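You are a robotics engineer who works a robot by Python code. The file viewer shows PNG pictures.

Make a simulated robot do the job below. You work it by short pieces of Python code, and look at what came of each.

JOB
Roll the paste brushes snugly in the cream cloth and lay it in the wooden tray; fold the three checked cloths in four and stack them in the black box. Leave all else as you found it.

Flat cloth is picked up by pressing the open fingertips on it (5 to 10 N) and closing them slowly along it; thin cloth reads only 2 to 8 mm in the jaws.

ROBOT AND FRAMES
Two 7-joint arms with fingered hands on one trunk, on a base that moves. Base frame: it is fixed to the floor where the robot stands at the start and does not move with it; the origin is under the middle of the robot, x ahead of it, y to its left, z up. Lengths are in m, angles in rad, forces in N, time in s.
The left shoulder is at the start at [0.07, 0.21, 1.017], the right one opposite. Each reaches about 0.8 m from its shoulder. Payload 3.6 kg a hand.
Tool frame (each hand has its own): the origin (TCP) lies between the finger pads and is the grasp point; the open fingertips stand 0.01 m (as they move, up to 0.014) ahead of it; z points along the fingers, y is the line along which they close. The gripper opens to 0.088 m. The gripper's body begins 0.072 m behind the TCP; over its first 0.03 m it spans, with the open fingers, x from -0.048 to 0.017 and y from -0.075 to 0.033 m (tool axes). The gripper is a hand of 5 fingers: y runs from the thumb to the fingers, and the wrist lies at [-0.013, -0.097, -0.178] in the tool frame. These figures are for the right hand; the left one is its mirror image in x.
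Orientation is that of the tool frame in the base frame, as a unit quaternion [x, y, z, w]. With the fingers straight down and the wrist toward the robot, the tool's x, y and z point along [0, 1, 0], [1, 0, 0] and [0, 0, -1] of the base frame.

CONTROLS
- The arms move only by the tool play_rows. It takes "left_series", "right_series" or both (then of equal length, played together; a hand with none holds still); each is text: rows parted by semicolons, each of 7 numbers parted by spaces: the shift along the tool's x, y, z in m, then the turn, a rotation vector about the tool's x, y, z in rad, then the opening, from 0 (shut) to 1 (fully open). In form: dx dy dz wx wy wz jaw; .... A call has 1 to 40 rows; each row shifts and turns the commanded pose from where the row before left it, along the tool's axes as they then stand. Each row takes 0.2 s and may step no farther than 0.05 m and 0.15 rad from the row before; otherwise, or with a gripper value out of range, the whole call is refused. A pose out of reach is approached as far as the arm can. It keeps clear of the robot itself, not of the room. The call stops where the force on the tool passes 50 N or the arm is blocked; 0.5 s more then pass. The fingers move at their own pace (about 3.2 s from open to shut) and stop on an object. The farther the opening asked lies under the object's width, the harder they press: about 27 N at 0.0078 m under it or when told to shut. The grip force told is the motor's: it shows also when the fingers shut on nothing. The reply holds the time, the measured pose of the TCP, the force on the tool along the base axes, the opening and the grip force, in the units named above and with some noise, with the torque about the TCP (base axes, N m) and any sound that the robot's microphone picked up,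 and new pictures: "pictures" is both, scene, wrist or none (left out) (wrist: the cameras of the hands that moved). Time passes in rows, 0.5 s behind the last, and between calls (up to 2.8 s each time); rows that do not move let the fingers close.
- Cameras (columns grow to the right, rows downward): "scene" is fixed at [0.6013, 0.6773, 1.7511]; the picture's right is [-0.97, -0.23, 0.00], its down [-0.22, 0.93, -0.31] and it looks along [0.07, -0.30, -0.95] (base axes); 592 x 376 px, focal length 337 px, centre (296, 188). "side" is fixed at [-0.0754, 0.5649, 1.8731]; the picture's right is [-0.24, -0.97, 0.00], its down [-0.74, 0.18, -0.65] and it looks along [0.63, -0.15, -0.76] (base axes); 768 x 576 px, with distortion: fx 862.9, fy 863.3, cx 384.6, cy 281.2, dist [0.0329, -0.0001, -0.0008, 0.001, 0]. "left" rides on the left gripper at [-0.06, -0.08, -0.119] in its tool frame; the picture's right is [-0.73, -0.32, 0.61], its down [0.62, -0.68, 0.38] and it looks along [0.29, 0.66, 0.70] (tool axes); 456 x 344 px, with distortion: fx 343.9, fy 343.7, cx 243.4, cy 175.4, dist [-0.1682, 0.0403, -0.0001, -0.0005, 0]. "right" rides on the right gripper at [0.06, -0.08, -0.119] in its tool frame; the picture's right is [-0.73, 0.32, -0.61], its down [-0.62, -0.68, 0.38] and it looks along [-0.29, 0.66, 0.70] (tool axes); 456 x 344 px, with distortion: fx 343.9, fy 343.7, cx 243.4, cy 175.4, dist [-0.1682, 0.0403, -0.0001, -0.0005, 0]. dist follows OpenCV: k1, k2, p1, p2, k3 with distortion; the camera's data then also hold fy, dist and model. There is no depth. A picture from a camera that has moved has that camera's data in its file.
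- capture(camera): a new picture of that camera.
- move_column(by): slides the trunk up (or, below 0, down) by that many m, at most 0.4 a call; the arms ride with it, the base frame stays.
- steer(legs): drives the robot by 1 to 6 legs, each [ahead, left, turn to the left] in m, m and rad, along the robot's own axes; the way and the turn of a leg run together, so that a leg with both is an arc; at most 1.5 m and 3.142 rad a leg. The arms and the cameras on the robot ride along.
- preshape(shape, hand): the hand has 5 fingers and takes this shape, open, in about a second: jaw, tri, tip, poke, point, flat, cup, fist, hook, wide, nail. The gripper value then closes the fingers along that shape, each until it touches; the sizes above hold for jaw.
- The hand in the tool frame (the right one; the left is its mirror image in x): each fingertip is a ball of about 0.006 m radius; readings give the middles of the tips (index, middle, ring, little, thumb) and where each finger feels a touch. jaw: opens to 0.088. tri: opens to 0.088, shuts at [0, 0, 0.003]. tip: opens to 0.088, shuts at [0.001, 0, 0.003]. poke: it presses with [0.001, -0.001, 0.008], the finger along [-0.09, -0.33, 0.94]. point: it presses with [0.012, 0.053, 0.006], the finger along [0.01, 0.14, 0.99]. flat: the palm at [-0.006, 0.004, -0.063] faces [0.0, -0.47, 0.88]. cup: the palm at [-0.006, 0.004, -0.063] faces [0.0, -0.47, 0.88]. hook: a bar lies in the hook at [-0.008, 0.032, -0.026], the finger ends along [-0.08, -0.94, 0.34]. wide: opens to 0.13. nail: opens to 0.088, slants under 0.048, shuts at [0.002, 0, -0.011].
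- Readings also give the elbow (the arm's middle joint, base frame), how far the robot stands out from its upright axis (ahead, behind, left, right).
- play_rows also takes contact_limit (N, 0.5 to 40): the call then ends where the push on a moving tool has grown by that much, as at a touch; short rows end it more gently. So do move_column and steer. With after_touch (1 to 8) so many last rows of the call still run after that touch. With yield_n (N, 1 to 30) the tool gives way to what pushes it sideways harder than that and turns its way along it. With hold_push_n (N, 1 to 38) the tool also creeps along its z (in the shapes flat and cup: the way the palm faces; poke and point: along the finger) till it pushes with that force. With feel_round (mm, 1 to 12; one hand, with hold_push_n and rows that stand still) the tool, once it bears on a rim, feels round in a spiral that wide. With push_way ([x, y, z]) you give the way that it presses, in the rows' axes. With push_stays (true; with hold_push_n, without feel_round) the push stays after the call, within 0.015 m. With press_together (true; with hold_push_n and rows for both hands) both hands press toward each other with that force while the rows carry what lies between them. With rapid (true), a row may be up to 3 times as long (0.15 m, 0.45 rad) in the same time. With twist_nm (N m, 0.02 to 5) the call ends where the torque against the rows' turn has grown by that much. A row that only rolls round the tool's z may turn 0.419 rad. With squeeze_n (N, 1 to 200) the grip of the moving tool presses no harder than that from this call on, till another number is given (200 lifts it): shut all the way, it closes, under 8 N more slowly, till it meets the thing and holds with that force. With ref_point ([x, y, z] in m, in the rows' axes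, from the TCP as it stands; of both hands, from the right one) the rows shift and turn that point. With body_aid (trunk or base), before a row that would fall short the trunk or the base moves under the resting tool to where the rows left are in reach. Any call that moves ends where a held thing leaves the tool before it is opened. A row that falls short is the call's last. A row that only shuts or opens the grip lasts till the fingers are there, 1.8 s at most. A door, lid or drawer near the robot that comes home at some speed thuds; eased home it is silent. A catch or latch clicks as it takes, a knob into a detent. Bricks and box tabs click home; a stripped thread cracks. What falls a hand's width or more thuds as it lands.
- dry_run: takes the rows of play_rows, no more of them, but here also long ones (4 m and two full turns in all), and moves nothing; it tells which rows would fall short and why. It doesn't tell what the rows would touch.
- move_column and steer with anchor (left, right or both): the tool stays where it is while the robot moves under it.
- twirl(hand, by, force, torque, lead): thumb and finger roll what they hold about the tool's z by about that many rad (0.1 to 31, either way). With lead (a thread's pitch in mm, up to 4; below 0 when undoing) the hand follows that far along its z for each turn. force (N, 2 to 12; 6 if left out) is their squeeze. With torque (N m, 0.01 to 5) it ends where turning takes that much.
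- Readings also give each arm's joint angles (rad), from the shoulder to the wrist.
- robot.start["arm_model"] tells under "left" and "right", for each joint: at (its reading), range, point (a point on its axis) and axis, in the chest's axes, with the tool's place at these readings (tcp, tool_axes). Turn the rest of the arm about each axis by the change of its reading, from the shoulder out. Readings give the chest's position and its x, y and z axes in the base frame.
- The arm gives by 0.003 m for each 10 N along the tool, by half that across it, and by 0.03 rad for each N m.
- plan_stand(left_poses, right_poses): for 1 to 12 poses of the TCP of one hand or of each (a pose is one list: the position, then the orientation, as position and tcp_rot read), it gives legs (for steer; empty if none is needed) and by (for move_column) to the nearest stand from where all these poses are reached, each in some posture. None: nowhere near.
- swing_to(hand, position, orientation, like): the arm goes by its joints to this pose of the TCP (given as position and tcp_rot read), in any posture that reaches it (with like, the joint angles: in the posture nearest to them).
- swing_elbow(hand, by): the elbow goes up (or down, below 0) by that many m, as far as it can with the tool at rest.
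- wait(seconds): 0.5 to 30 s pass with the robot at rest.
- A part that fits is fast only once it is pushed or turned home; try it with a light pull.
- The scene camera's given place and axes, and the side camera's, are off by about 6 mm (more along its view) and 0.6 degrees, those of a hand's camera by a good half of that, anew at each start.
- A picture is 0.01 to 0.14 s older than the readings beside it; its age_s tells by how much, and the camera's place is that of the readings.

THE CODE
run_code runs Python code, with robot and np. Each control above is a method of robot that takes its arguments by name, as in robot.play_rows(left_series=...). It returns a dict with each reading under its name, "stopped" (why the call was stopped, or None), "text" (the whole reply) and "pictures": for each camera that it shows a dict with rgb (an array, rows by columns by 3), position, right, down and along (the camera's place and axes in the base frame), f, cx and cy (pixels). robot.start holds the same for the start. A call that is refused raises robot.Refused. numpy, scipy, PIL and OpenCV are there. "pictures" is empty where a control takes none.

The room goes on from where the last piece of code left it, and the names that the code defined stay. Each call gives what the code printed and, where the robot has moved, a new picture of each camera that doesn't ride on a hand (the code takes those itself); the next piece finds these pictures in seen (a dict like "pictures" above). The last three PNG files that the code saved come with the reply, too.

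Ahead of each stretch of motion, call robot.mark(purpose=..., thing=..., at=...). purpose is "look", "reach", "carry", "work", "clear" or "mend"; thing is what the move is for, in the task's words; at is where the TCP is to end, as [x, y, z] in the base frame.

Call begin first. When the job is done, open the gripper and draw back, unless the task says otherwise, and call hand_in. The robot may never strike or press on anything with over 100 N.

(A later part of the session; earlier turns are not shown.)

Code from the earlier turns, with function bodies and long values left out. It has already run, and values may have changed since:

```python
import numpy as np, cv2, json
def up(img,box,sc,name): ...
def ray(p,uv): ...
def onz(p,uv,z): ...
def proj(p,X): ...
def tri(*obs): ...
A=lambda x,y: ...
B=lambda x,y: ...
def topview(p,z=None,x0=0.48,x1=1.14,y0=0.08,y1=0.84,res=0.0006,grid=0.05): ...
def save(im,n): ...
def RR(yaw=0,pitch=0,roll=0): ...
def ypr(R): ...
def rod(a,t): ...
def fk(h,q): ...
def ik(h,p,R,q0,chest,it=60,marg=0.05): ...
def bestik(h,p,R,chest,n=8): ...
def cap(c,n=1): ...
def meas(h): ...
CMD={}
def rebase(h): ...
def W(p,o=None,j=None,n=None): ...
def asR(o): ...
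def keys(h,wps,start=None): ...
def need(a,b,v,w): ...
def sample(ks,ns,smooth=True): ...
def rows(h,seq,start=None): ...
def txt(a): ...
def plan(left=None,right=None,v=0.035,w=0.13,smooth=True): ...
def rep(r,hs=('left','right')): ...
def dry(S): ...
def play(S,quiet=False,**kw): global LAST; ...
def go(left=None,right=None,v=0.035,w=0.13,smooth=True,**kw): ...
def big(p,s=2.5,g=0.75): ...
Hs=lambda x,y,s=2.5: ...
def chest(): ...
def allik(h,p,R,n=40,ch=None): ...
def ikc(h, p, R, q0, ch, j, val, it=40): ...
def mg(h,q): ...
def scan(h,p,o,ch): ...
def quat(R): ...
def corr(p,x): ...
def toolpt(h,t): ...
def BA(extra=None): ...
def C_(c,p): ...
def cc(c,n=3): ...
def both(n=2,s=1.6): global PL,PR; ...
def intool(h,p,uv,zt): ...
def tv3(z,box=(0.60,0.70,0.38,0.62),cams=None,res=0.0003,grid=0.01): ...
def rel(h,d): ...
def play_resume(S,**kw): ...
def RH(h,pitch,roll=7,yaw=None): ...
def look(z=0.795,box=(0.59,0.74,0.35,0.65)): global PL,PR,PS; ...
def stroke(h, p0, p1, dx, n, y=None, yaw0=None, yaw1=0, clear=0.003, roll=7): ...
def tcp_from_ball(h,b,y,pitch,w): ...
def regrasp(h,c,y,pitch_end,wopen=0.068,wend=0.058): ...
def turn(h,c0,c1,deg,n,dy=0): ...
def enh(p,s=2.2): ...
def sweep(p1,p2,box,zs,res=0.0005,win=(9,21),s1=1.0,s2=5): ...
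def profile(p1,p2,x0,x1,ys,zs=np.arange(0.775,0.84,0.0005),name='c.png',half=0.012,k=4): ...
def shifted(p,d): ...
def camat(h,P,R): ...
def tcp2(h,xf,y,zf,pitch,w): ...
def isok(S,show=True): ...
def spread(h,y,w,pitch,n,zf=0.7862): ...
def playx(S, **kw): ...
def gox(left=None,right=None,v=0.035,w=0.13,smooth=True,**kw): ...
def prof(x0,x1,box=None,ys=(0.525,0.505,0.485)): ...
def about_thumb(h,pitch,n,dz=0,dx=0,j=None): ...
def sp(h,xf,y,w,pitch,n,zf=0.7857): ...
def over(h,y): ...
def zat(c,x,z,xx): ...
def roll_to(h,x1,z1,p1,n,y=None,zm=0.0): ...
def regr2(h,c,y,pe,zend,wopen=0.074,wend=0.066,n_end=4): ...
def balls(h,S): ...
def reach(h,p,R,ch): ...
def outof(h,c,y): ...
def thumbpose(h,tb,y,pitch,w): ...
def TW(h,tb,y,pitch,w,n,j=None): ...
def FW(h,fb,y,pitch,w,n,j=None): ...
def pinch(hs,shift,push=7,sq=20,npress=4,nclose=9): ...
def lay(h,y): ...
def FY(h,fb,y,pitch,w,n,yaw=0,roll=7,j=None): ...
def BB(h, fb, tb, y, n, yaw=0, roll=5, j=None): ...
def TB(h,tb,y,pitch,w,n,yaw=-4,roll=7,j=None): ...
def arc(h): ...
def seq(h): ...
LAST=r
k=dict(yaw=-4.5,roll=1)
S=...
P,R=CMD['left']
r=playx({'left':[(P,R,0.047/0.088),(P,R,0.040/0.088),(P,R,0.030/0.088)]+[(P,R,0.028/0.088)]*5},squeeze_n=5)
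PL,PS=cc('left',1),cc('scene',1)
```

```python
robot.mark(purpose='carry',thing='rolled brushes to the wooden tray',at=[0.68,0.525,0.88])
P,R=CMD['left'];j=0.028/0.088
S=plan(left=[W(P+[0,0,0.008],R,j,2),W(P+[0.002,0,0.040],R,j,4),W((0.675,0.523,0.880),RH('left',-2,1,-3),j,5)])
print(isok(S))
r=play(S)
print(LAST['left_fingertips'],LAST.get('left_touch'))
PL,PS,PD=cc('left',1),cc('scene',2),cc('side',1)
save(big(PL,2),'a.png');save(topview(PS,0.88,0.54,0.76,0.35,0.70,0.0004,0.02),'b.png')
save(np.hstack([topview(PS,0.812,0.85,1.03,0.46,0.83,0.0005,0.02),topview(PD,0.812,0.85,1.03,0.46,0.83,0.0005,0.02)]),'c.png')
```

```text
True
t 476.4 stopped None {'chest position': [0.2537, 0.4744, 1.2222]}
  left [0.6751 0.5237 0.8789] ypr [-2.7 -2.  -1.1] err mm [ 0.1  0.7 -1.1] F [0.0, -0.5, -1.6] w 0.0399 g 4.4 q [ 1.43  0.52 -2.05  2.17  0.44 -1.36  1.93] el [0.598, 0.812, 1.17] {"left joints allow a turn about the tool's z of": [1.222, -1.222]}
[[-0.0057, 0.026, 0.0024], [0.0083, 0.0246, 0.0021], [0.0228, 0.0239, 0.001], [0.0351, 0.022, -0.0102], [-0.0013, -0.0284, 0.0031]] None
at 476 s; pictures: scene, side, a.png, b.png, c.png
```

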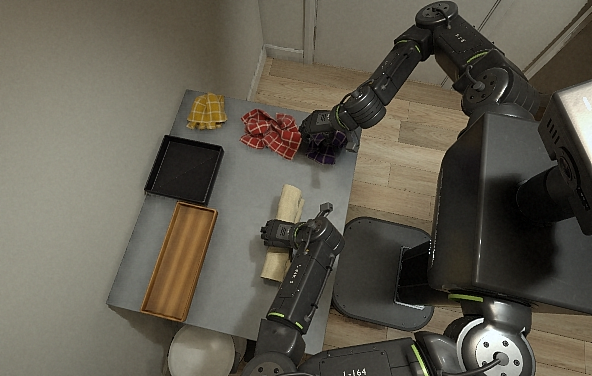

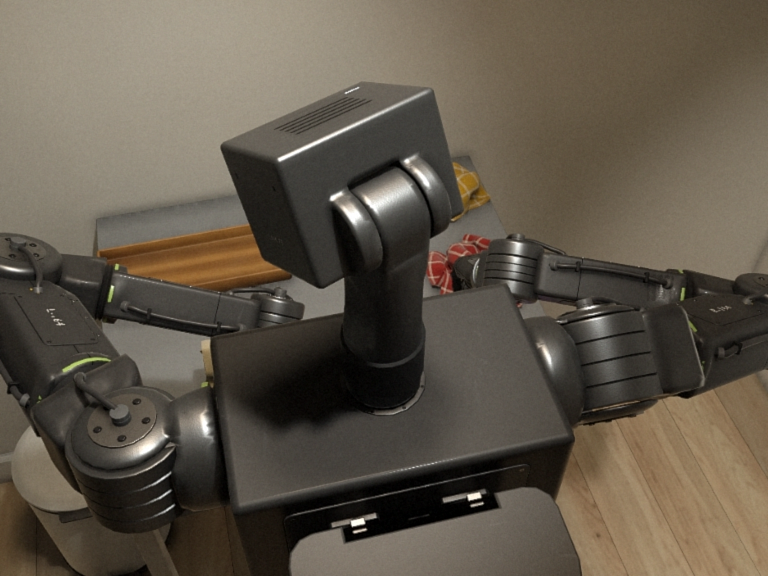

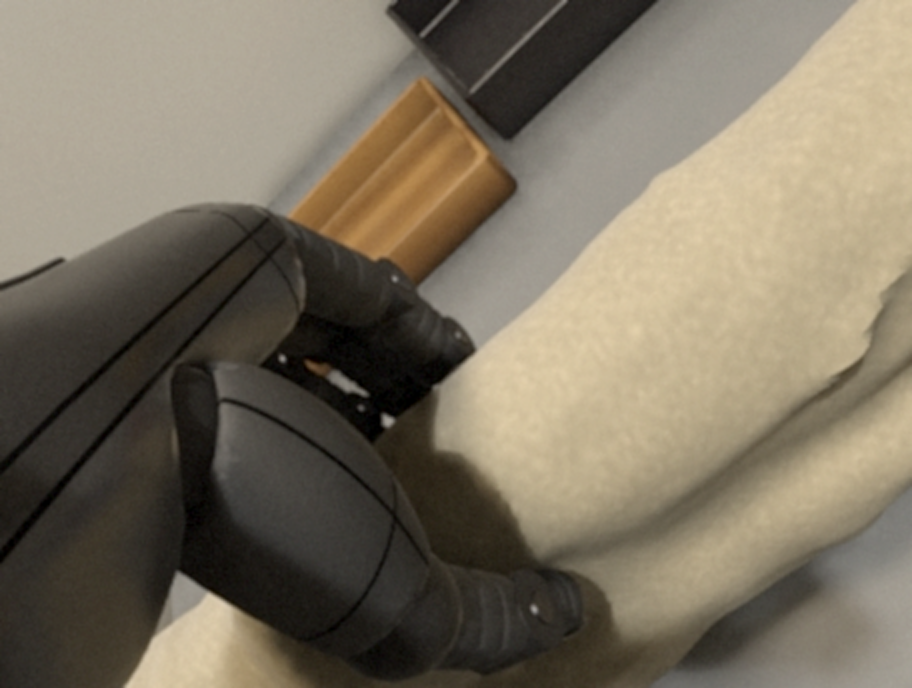

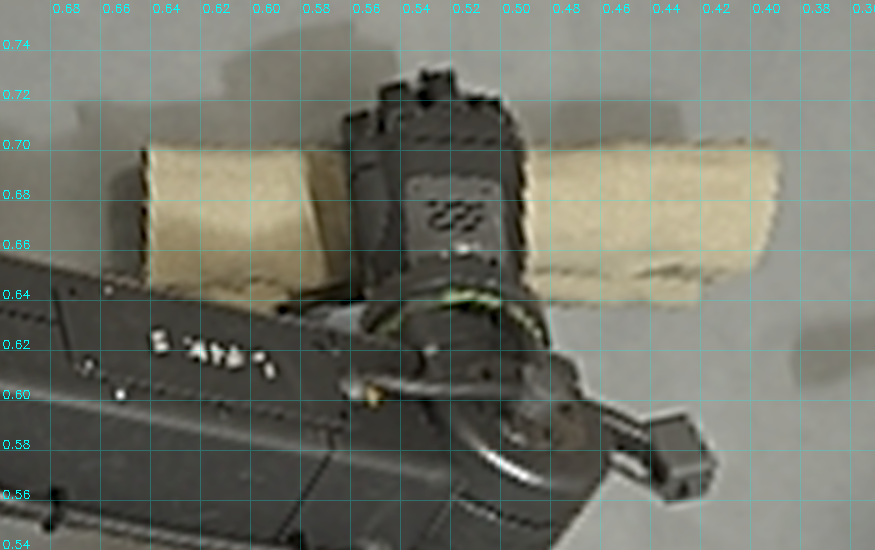

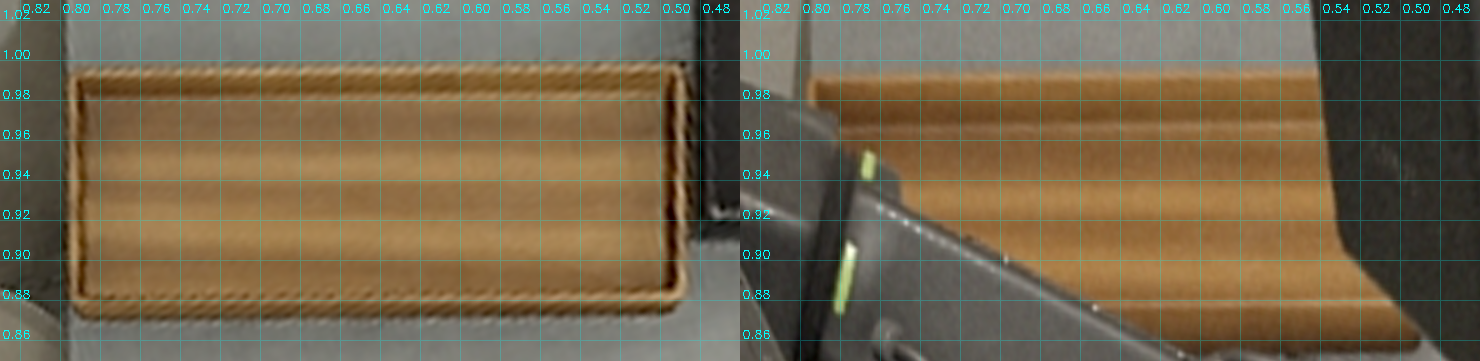

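```python
robot.mark(purpose='carry',thing='rolled brushes to the wooden tray',at=[0.928,0.646,0.801])
j=0.028/0.088
Q=lambda p:RH('left',p,1,-3.2)
S=plan(left=[W((0.85,0.600,0.890),Q(-9),j,7),W((0.975,0.644,0.880),Q(-17),j,6),W((0.992,0.646,0.858),Q(-18),j,3),W((0.990,0.646,0.841),Q(-18),j,3),W((0.972,0.646,0.829),Q(-16),j,3),W((0.953,0.646,0.822),Q(-12),j,3)])
print(isok(S))
if isok(S): r=play(S)
PL,PS,PD=cc('left',1),cc('scene',2),cc('side',1)
save(big(PL,2),'a.png')
save(np.hstack([topview(PS,0.815,0.85,1.03,0.46,0.83,0.0005,0.02),topview(PD,0.815,0.85,1.03,0.46,0.83,0.0005,0.02)]),'c.png')
```

```text
True
t 482.1 stopped None {'chest position': [0.2542, 0.4747, 1.2224]}
  left [0.9533 0.6482 0.8207] ypr [ -2.8 -12.2  -1.2] err mm [ 0.3  2.2 -1.3] F [1.7, -0.2, 0.1] w 0.0288 g 4.7 q [ 1.32  0.41 -2.04  0.97  0.55 -0.42  1.5 ] el [0.602, 0.782, 1.136] {"left joints allow a turn about the tool's z of": [0.873, -1.047]}
at 483 s; pictures: scene, side, a.png, c.png
```

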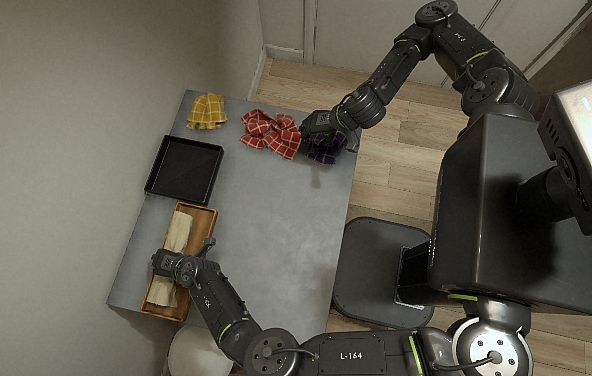

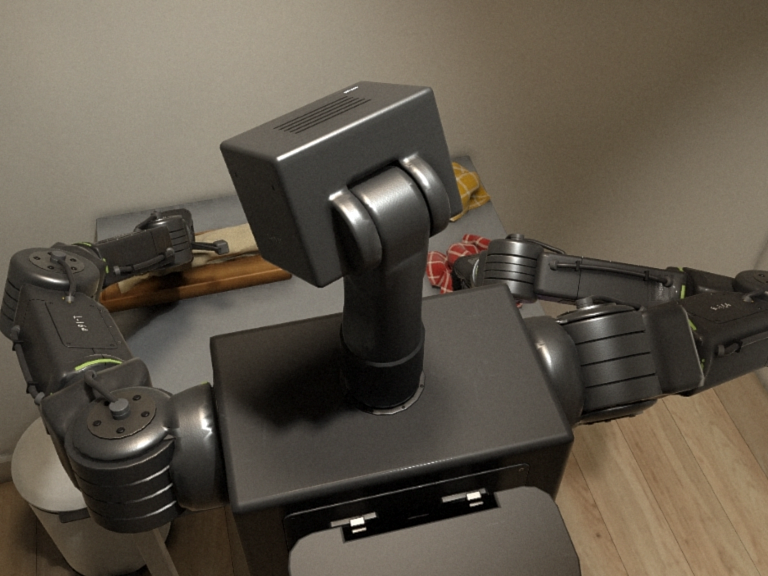

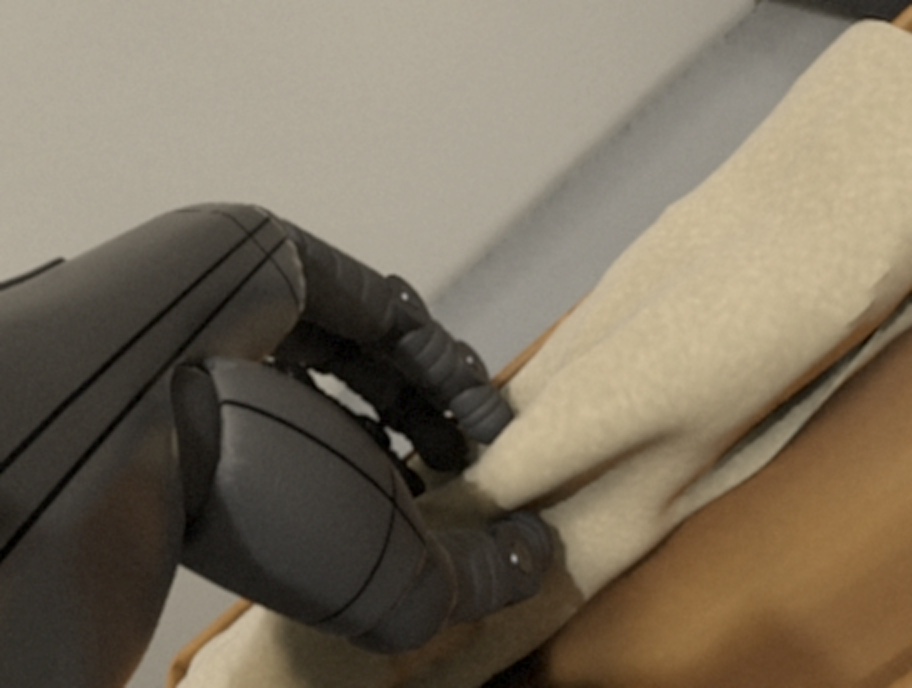

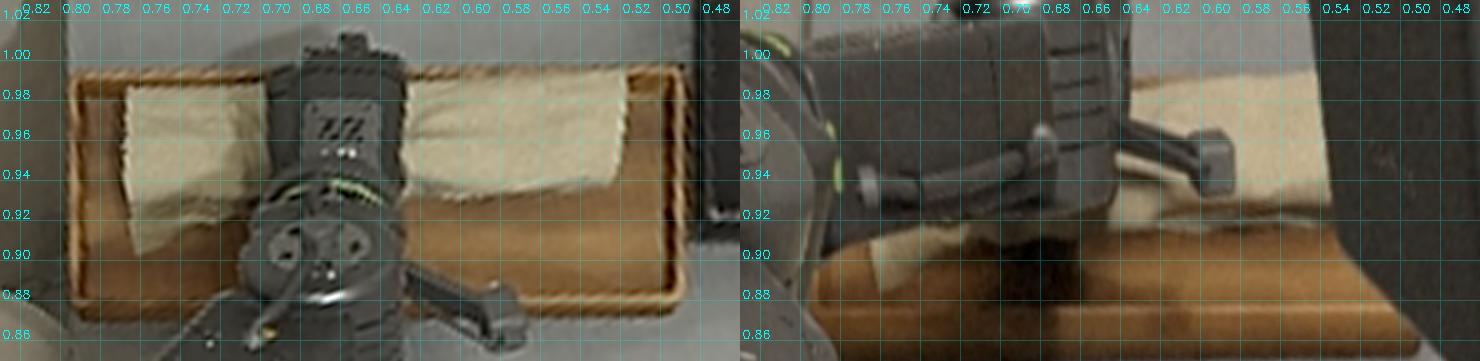

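```python
print(LAST['left_fingertips'],LAST.get('left_touch'))
S=plan(left=[W((0.937,0.646,0.818),Q(-9),j,3),W((0.926,0.646,0.809),Q(-5),j,3)])
print(isok(S))
r=play(S,contact_limit=5)
print(LAST['left_fingertips'],LAST.get('left_touch'))
PL,PS,PD=cc('left',1),cc('scene',2),cc('side',1)
save(big(PL,2),'a.png')
save(np.hstack([topview(PS,0.805,0.85,1.03,0.46,0.83,0.0005,0.02),topview(PD,0.805,0.85,1.03,0.46,0.83,0.0005,0.02)]),'c.png')
```

```text
[[-0.0052, 0.0176, 0.003], [0.0087, 0.0207, 0.0022], [0.0234, 0.016, -0.0001], [0.0338, 0.018, -0.0098], [-0.0004, -0.015, 0.001]] None
True
t 485.0 stopped stopped in row 6 (left hand): the force on the tool changed by as much as was asked; the commanded pose now lies on the row's line, as far along as the tool got {'chest position': [0.254, 0.4748, 1.2207], 'stopped in row 6 (left hand)': "the force on the tool changed by as much as was asked; the commanded pose now lies on the row's line, as far along as the tool got"}
  left [0.9303 0.6483 0.8135] ypr [-2.9 -6.3 -1. ] err mm [4.3 2.3 4.5] F [0.1, -0.2, 0.8] w 0.0206 g 0.9 q [ 1.39  0.42 -2.15  1.05  0.75 -0.44  1.42] el [0.605, 0.785, 1.152] {"left joints allow a turn about the tool's z of": [0.175, -1.222]}
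[[-0.0056, 0.0159, 0.0032], [0.009, 0.0156, 0.003], [0.0229, 0.0094, 0.0003], [0.035, 0.0123, -0.0102], [0.0003, -0.0155, 0.0025]] None
at 485 s; pictures: scene, side, a.png, c.png
```

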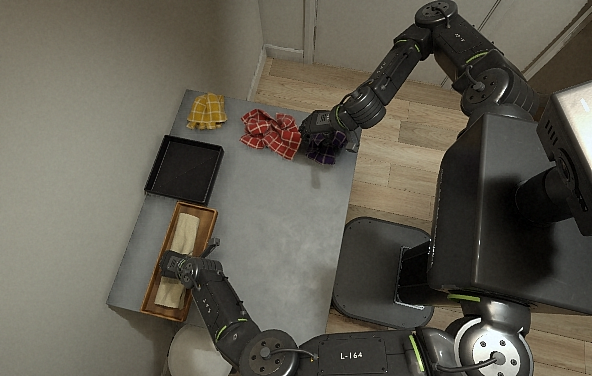

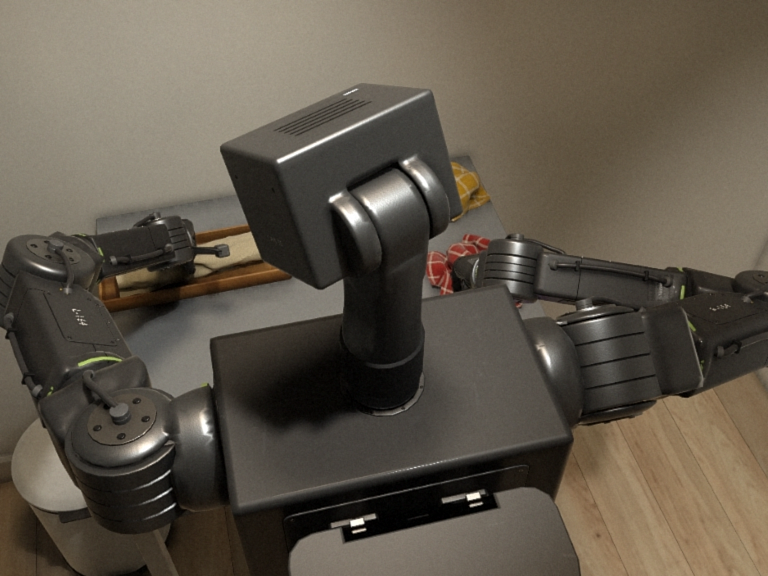

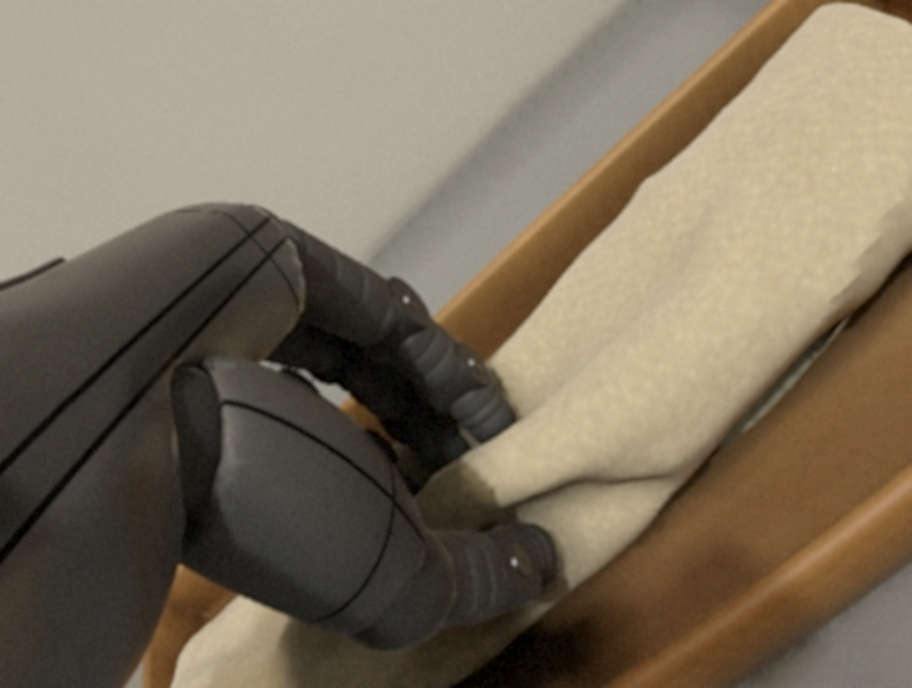

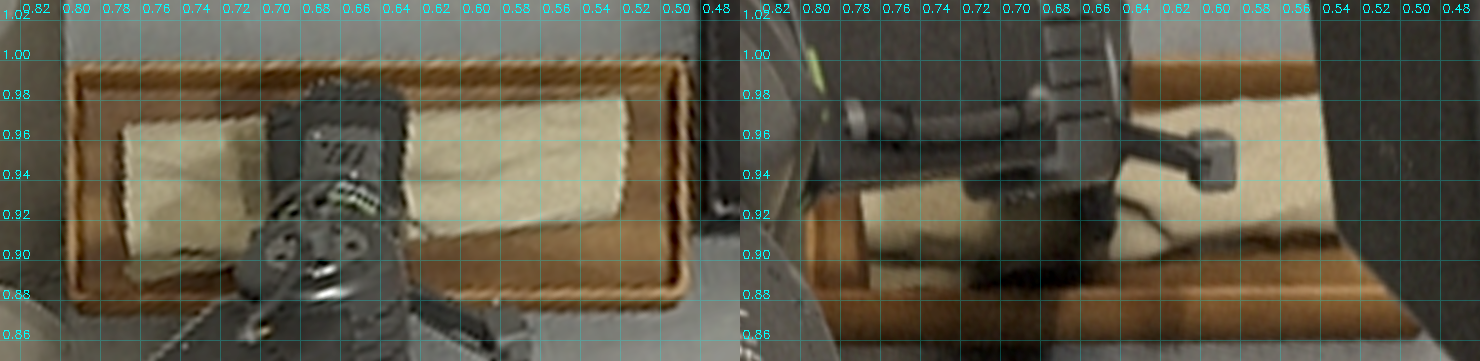

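```python
robot.mark(purpose='clear',thing='rolled brushes in the wooden tray',at=[0.935,0.646,0.86])
P,R=CMD['left']
S=plan(left=[W(P+[0,0,0.001],R,0.034/0.088,3),W(P+[0,0,0.022],R,0.044/0.088,3),W((0.925,0.650,0.875),Q(-6),0.060/0.088,4)])
r=playx(S)
PL,PS,PD=cc('left',1),cc('scene',3),cc('side',2)
save(big(PL,2),'a.png')
save(np.vstack([topview(p,0.805,0.86,1.01,0.47,0.82,0.0003,0.02) for p in (PL,PS,PD)]),'c.png')
```

```text
t 488.2 stopped None {'chest position': [0.2541, 0.4747, 1.2217]}
  left [0.9251 0.6496 0.8743] ypr [-3.3 -6.  -1.2] err mm [ 0.1 -0.4 -0.7] F [0.6, -0.5, -0.6] w 0.0601 g 0.0 q [ 1.55  0.5  -2.17  1.25  0.84 -0.52  1.36] el [0.603, 0.81, 1.198] {"left joints allow a turn about the tool's z of": [0.175, -1.396]}
at 488 s; pictures: scene, side, a.png, c.png
```

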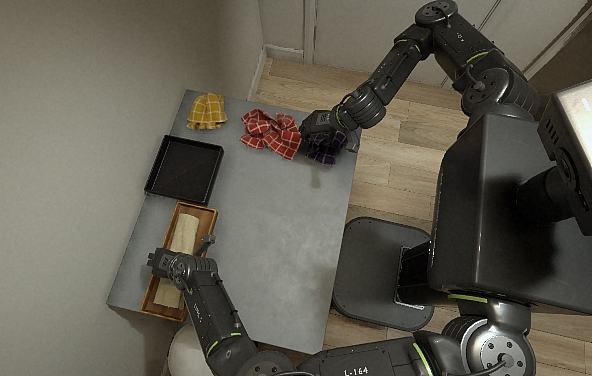

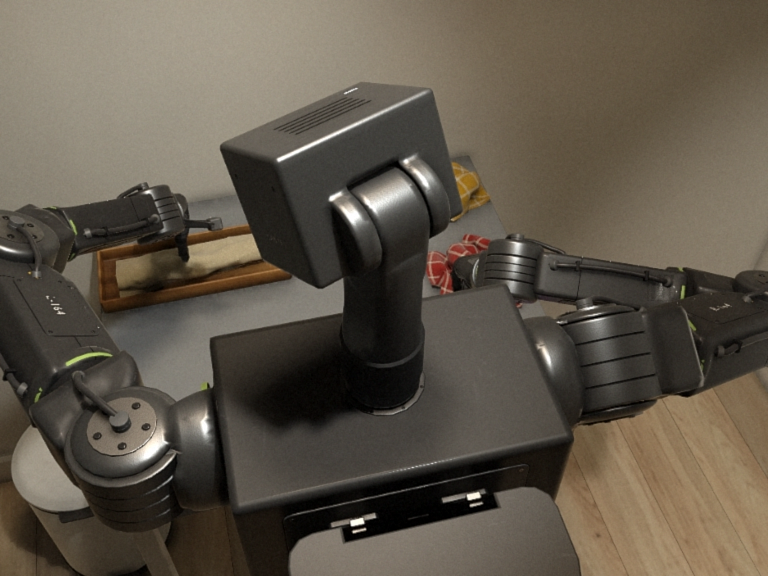

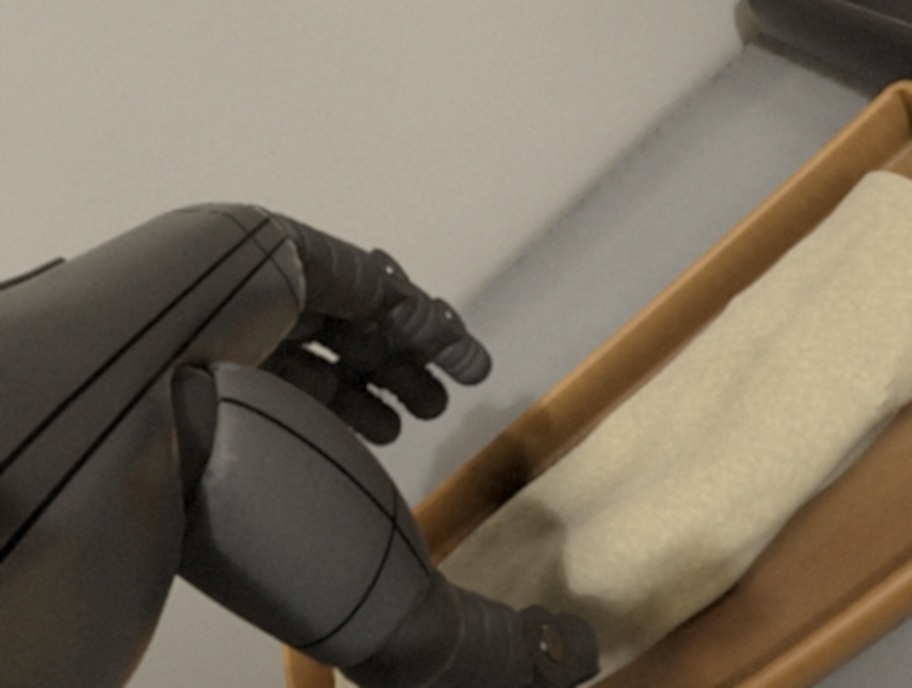

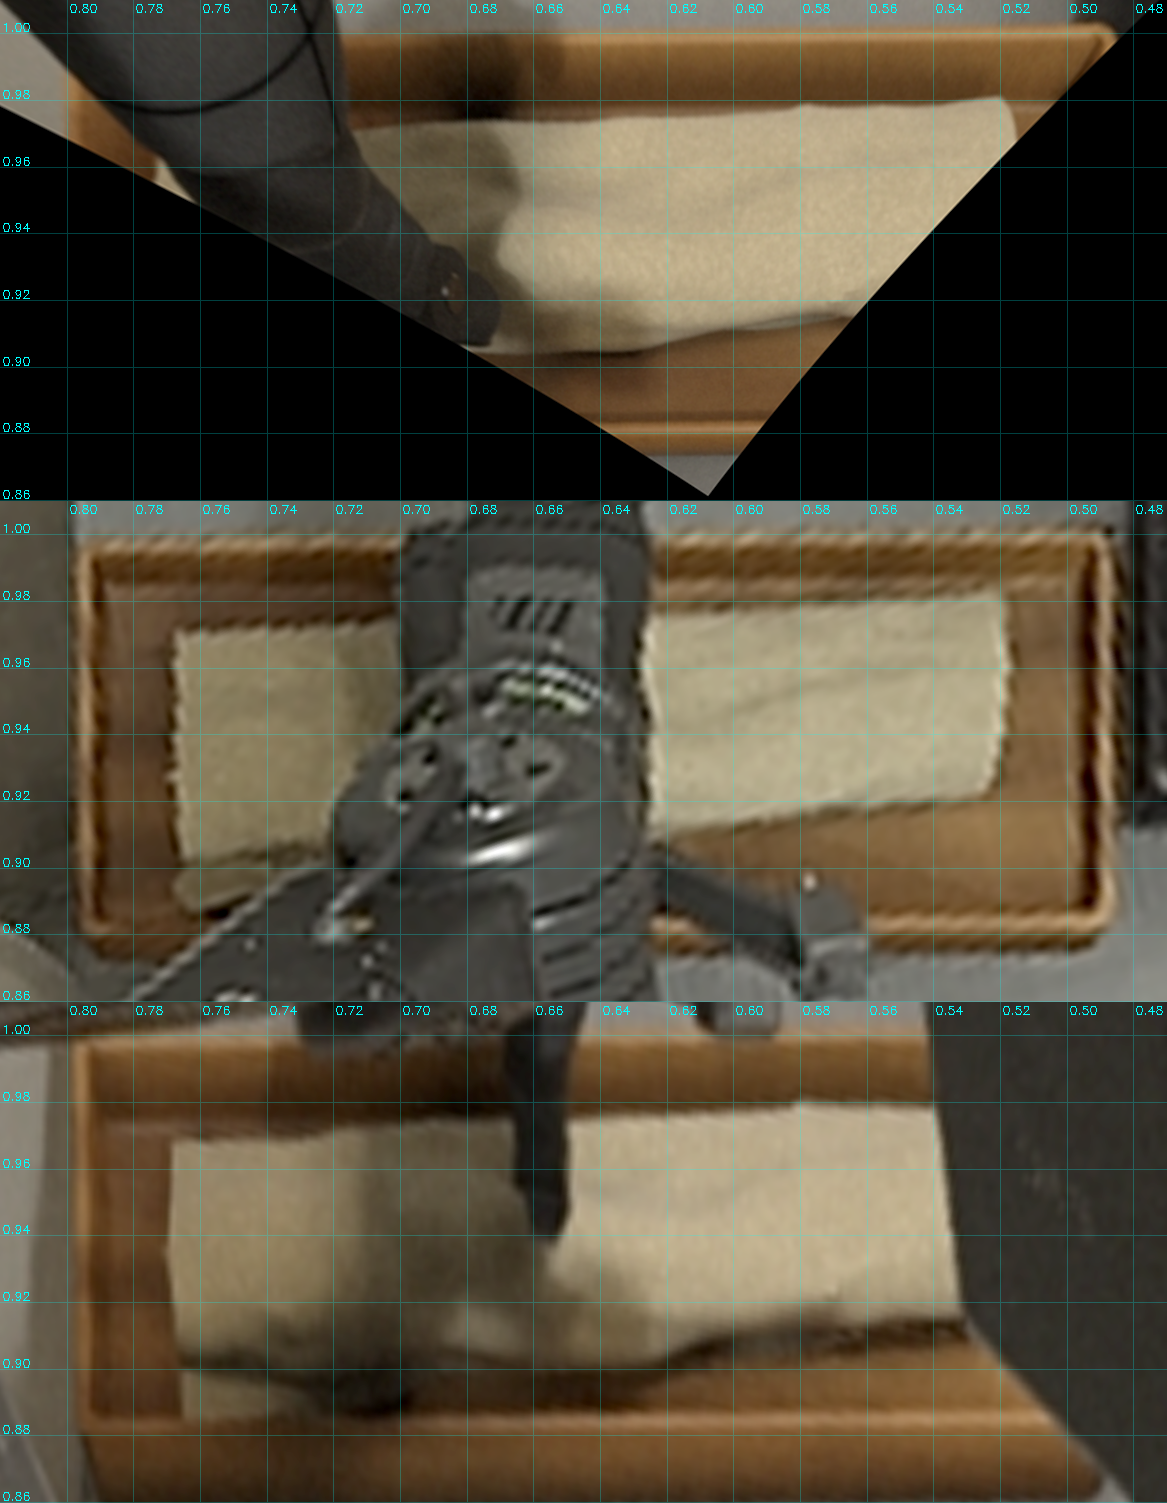

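```python
PL_a=PL
robot.mark(purpose='mend',thing='rolled brushes: gather the roll snug again',at=[0.937,0.642,0.800])
k=dict(yaw=-2.0,roll=1)
S=plan(left=[TB('left',(0.896,0.835),0.644,-3,0.069,4,**k)])
r=play(S)
PL_b=cc('left',2)
S=plan(left=[TB('left',(0.896,0.808),0.644,-2,0.069,3,**k),TB('left',(0.897,0.7965),0.644,-0.5,0.068,3,**k)])
balls('left',S)
r=play(S,contact_limit=5)
print(LAST['left_fingertips'],LAST.get('left_touch'))
PL,PS,PD=cc('left',1),cc('scene',2),cc('side',1)
save(np.hstack([big(PL_b,1.7),big(PL,1.7)]),'a.png')
```

```text
t 489.6 stopped None {'chest position': [0.2542, 0.4747, 1.2215]}
  left [0.9372 0.6419 0.8403] ypr [-2.2 -3.2 -1.3] err mm [ 0.4 -0.7  0.2] F [0.2, 0.2, -0.1] w 0.0691 g 0.0 q [ 1.45  0.4  -2.15  1.04  1.01 -0.48  1.21] el [0.611, 0.78, 1.17] {"left joints allow a turn about the tool's z of": [0.175, -1.047]}
[0.978 0.828] [0.896 0.824] -3
[0.978 0.818] [0.896 0.815] -2
[0.978 0.811] [0.896 0.808] -2
[0.978 0.805] [0.896 0.803] -1
[0.978 0.8  ] [0.897 0.799] -1
[0.978 0.797] [0.897 0.796] 0
t 492.4 stopped None {'chest position': [0.2542, 0.4746, 1.221]}
  left [0.9375 0.6422 0.7989] ypr [-2.3 -0.6 -0.9] err mm [ 0.1 -0.4 -1. ] F [0.0, 0.1, -0.1] w 0.0693 g 0.0 q [ 1.33  0.32 -2.1   0.84  1.16 -0.45  1.  ] el [0.609, 0.756, 1.135] {"left joints allow a turn about the tool's z of": [0.0, -0.873]}
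[[-0.0064, 0.0405, 0.0045], [0.0092, 0.0403, 0.004], [0.0227, 0.0402, 0.0001], [0.0342, 0.0407, -0.0117], [0.0007, -0.0411, 0.0023]] None
at 492 s; pictures: scene, side, a.png
```

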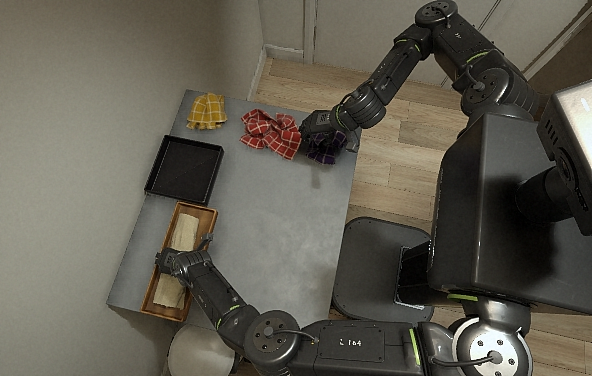

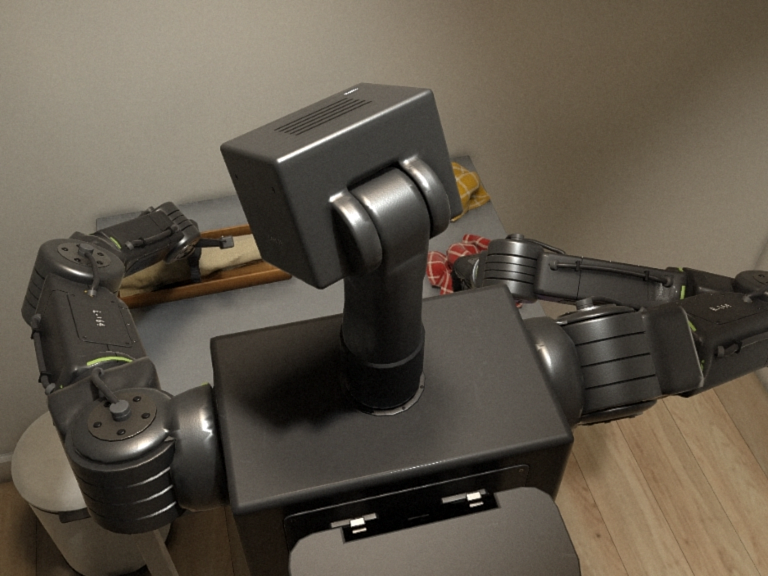

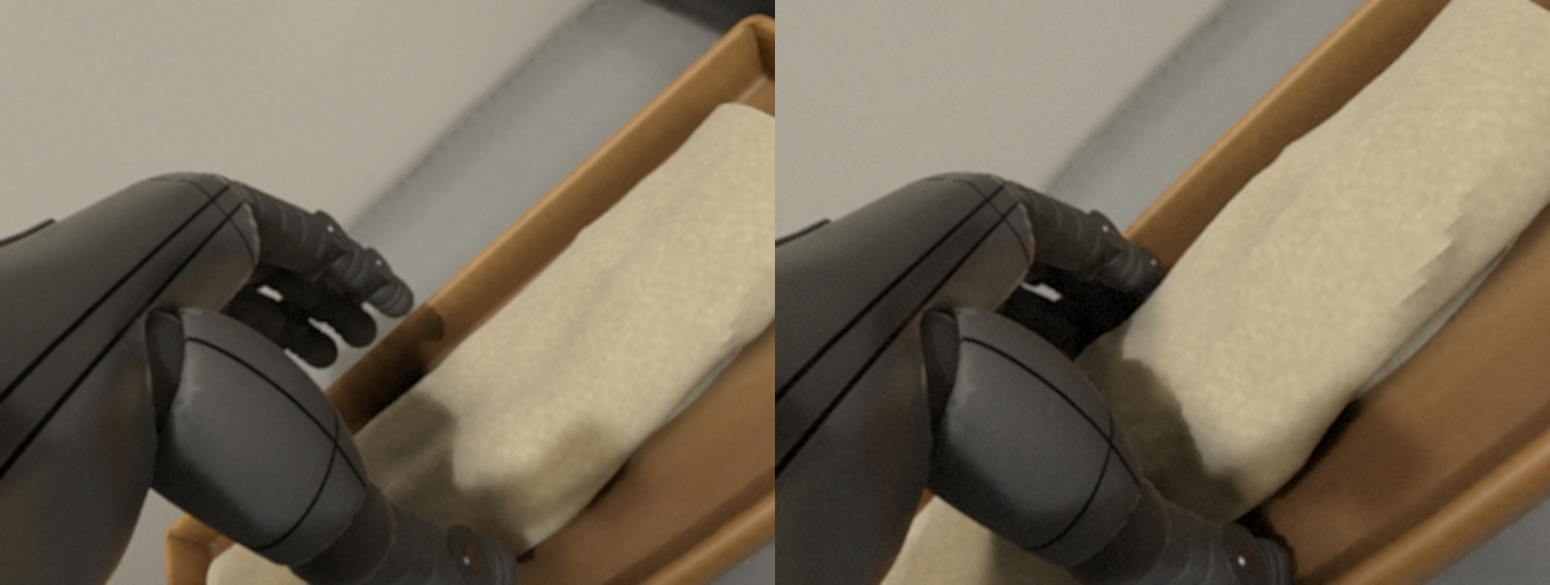

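```python
def hmap(ps,box,zs,res=0.0005,win=15):
    best=None;sc=[]
    for z in zs:
        T=[cv2.cvtColor(topview(p,z,*box,res,0),cv2.COLOR_RGB2GRAY).astype('f4') for p in ps]
        T=[cv2.GaussianBlur(t,(0,0),0.8)-cv2.GaussianBlur(t,(0,0),4) for t in T]
        s=0;n=0
        for i in range(len(T)):
            for k_ in range(i+1,len(T)):
                b=lambda a:cv2.GaussianBlur(a,(0,0),win/3)
                s=s+b(T[i]*T[k_])/np.sqrt(b(T[i]**2)*b(T[k_]**2)+1e-3);n+=1
        sc.append(s/n)
    return np.array(sc)
zs=np.arange(0.785,0.84,0.001)
box=(0.895,0.995,0.575,0.625)
sc=hmap([PL_a,PL_b],box,zs)
out=[]
for a,b in((0,33),(33,66),(66,100)):
    m=sc[:,::-1,a:b].mean(2)[::-1]
    out.append(cv2.resize(np.clip(m*400,0,255).astype('u1'),None,fx=4,fy=8,interpolation=cv2.INTER_NEAREST))
    print([(round(0.895+0.0005*i,3),round(zs[::-1][m[:,i].argmax()],3)) for i in range(10,190,10)])
save(cv2.cvtColor(np.vstack(out),cv2.COLOR_GRAY2RGB),'b.png')
```

```text
[(0.9, np.float64(0.814)), (0.905, np.float64(0.804)), (0.91, np.float64(0.795)), (0.915, np.float64(0.786)), (0.92, np.float64(0.785)), (0.925, np.float64(0.825)), (0.93, np.float64(0.822)), (0.935, np.float64(0.82)), (0.94, np.float64(0.817)), (0.945, np.float64(0.816)), (0.95, np.float64(0.83)), (0.955, np.float64(0.824)), (0.96, np.float64(0.819)), (0.965, np.float64(0.815)), (0.97, np.float64(0.812)), (0.975, np.float64(0.811)), (0.98, np.float64(0.807)), (0.985, np.float64(0.816))]
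[(0.9, np.float64(0.817)), (0.905, np.float64(0.805)), (0.91, np.float64(0.794)), (0.915, np.float64(0.785)), (0.92, np.float64(0.785)), (0.925, np.float64(0.785)), (0.93, np.float64(0.823)), (0.935, np.float64(0.821)), (0.94, np.float64(0.819)), (0.945, np.float64(0.818)), (0.95, np.float64(0.829)), (0.955, np.float64(0.823)), (0.96, np.float64(0.818)), (0.965, np.float64(0.815)), (0.97, np.float64(0.812)), (0.975, np.float64(0.81)), (0.98, np.float64(0.806)), (0.985, np.float64(0.817))]
[(0.9, np.float64(0.839)), (0.905, np.float64(0.839)), (0.91, np.float64(0.827)), (0.915, np.float64(0.788)), (0.92, np.float64(0.785)), (0.925, np.float64(0.785)), (0.93, np.float64(0.824)), (0.935, np.float64(0.825)), (0.94, np.float64(0.824)), (0.945, np.float64(0.823)), (0.95, np.float64(0.821)), (0.955, np.float64(0.823)), (0.96, np.float64(0.819)), (0.965, np.float64(0.815)), (0.97, np.float64(0.813)), (0.975, np.float64(0.812)), (0.98, np.float64(0.808)), (0.985, np.float64(0.816))]
at 492 s; pictures: b.png
```

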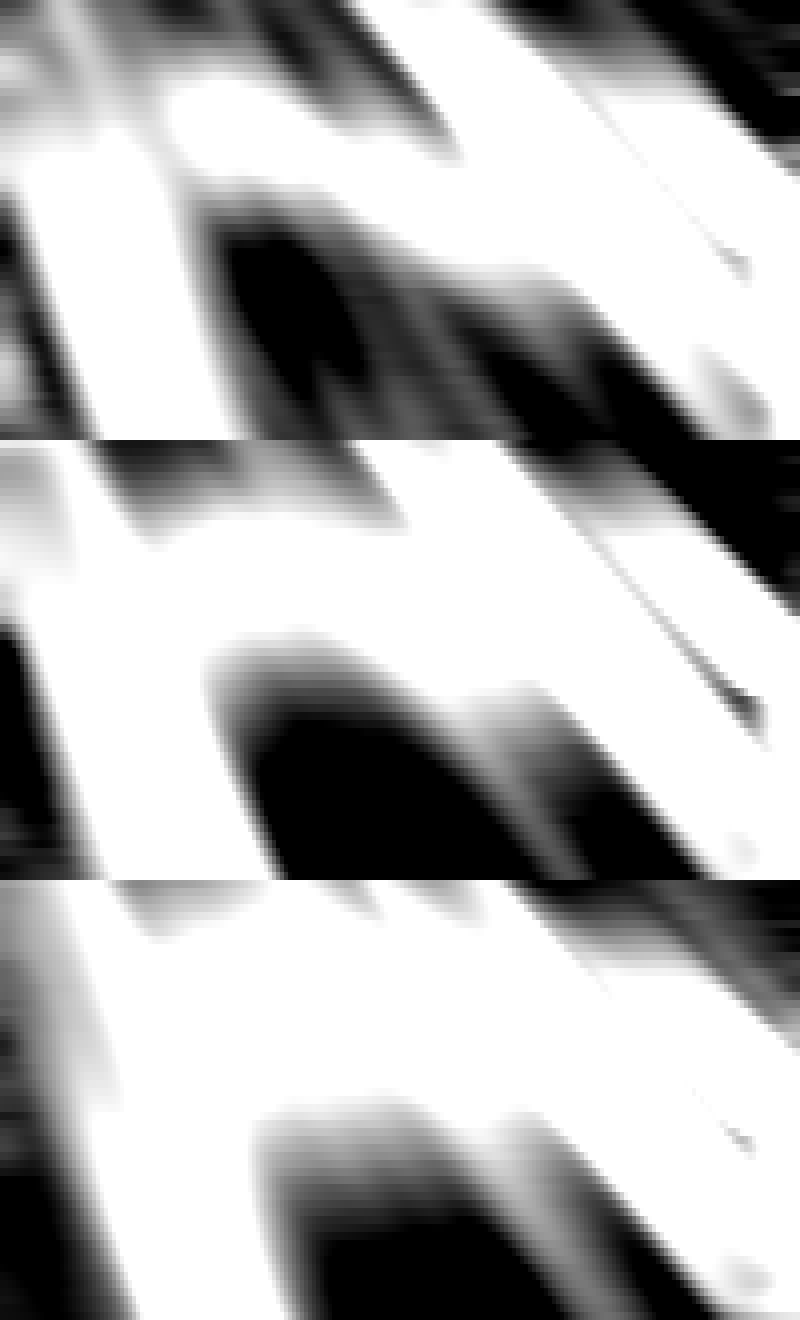

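```python
rebase('left');P,R=CMD['left']
ws=[0.064,0.059,0.054,0.049,0.044,0.040,0.037,0.035,0.035,0.035,0.035]
r=playx({'left':[(P+[0.004*min(1,i/6),0,0],R,w/0.088) for i,w in enumerate(ws)]},squeeze_n=5)
print(LAST['left_fingertips'],LAST.get('left_touch'))
PL,PS,PD=cc('left',1),cc('scene',2),cc('side',1)
save(big(PL,2),'a.png')
save(np.vstack([topview(p,0.808,0.86,1.01,0.47,0.82,0.0003,0.02) for p in (PS,PD)]),'c.png')
```

```text
t 495.9 stopped None {'chest position': [0.2542, 0.4745, 1.221]}
  left [0.9412 0.6419 0.7996] ypr [-2.3 -0.6 -0.9] err mm [-0.3 -0.3  0.7] F [0.0, -0.1, 0.2] w 0.0409 g 4.8 q [ 1.32  0.31 -2.09  0.8   1.19 -0.45  0.96] el [0.61, 0.752, 1.133] {'left_mean force': [0.02, -0.12, 0.18], "left joints allow a turn about the tool's z of": [0.0, -0.698]}
[[-0.0045, 0.0272, 0.0034], [0.0087, 0.0272, 0.0028], [0.0233, 0.0249, 0.0002], [0.0353, 0.0234, -0.0098], [0.0, -0.026, 0.0019]] None
at 496 s; pictures: scene, side, a.png, c.png
```

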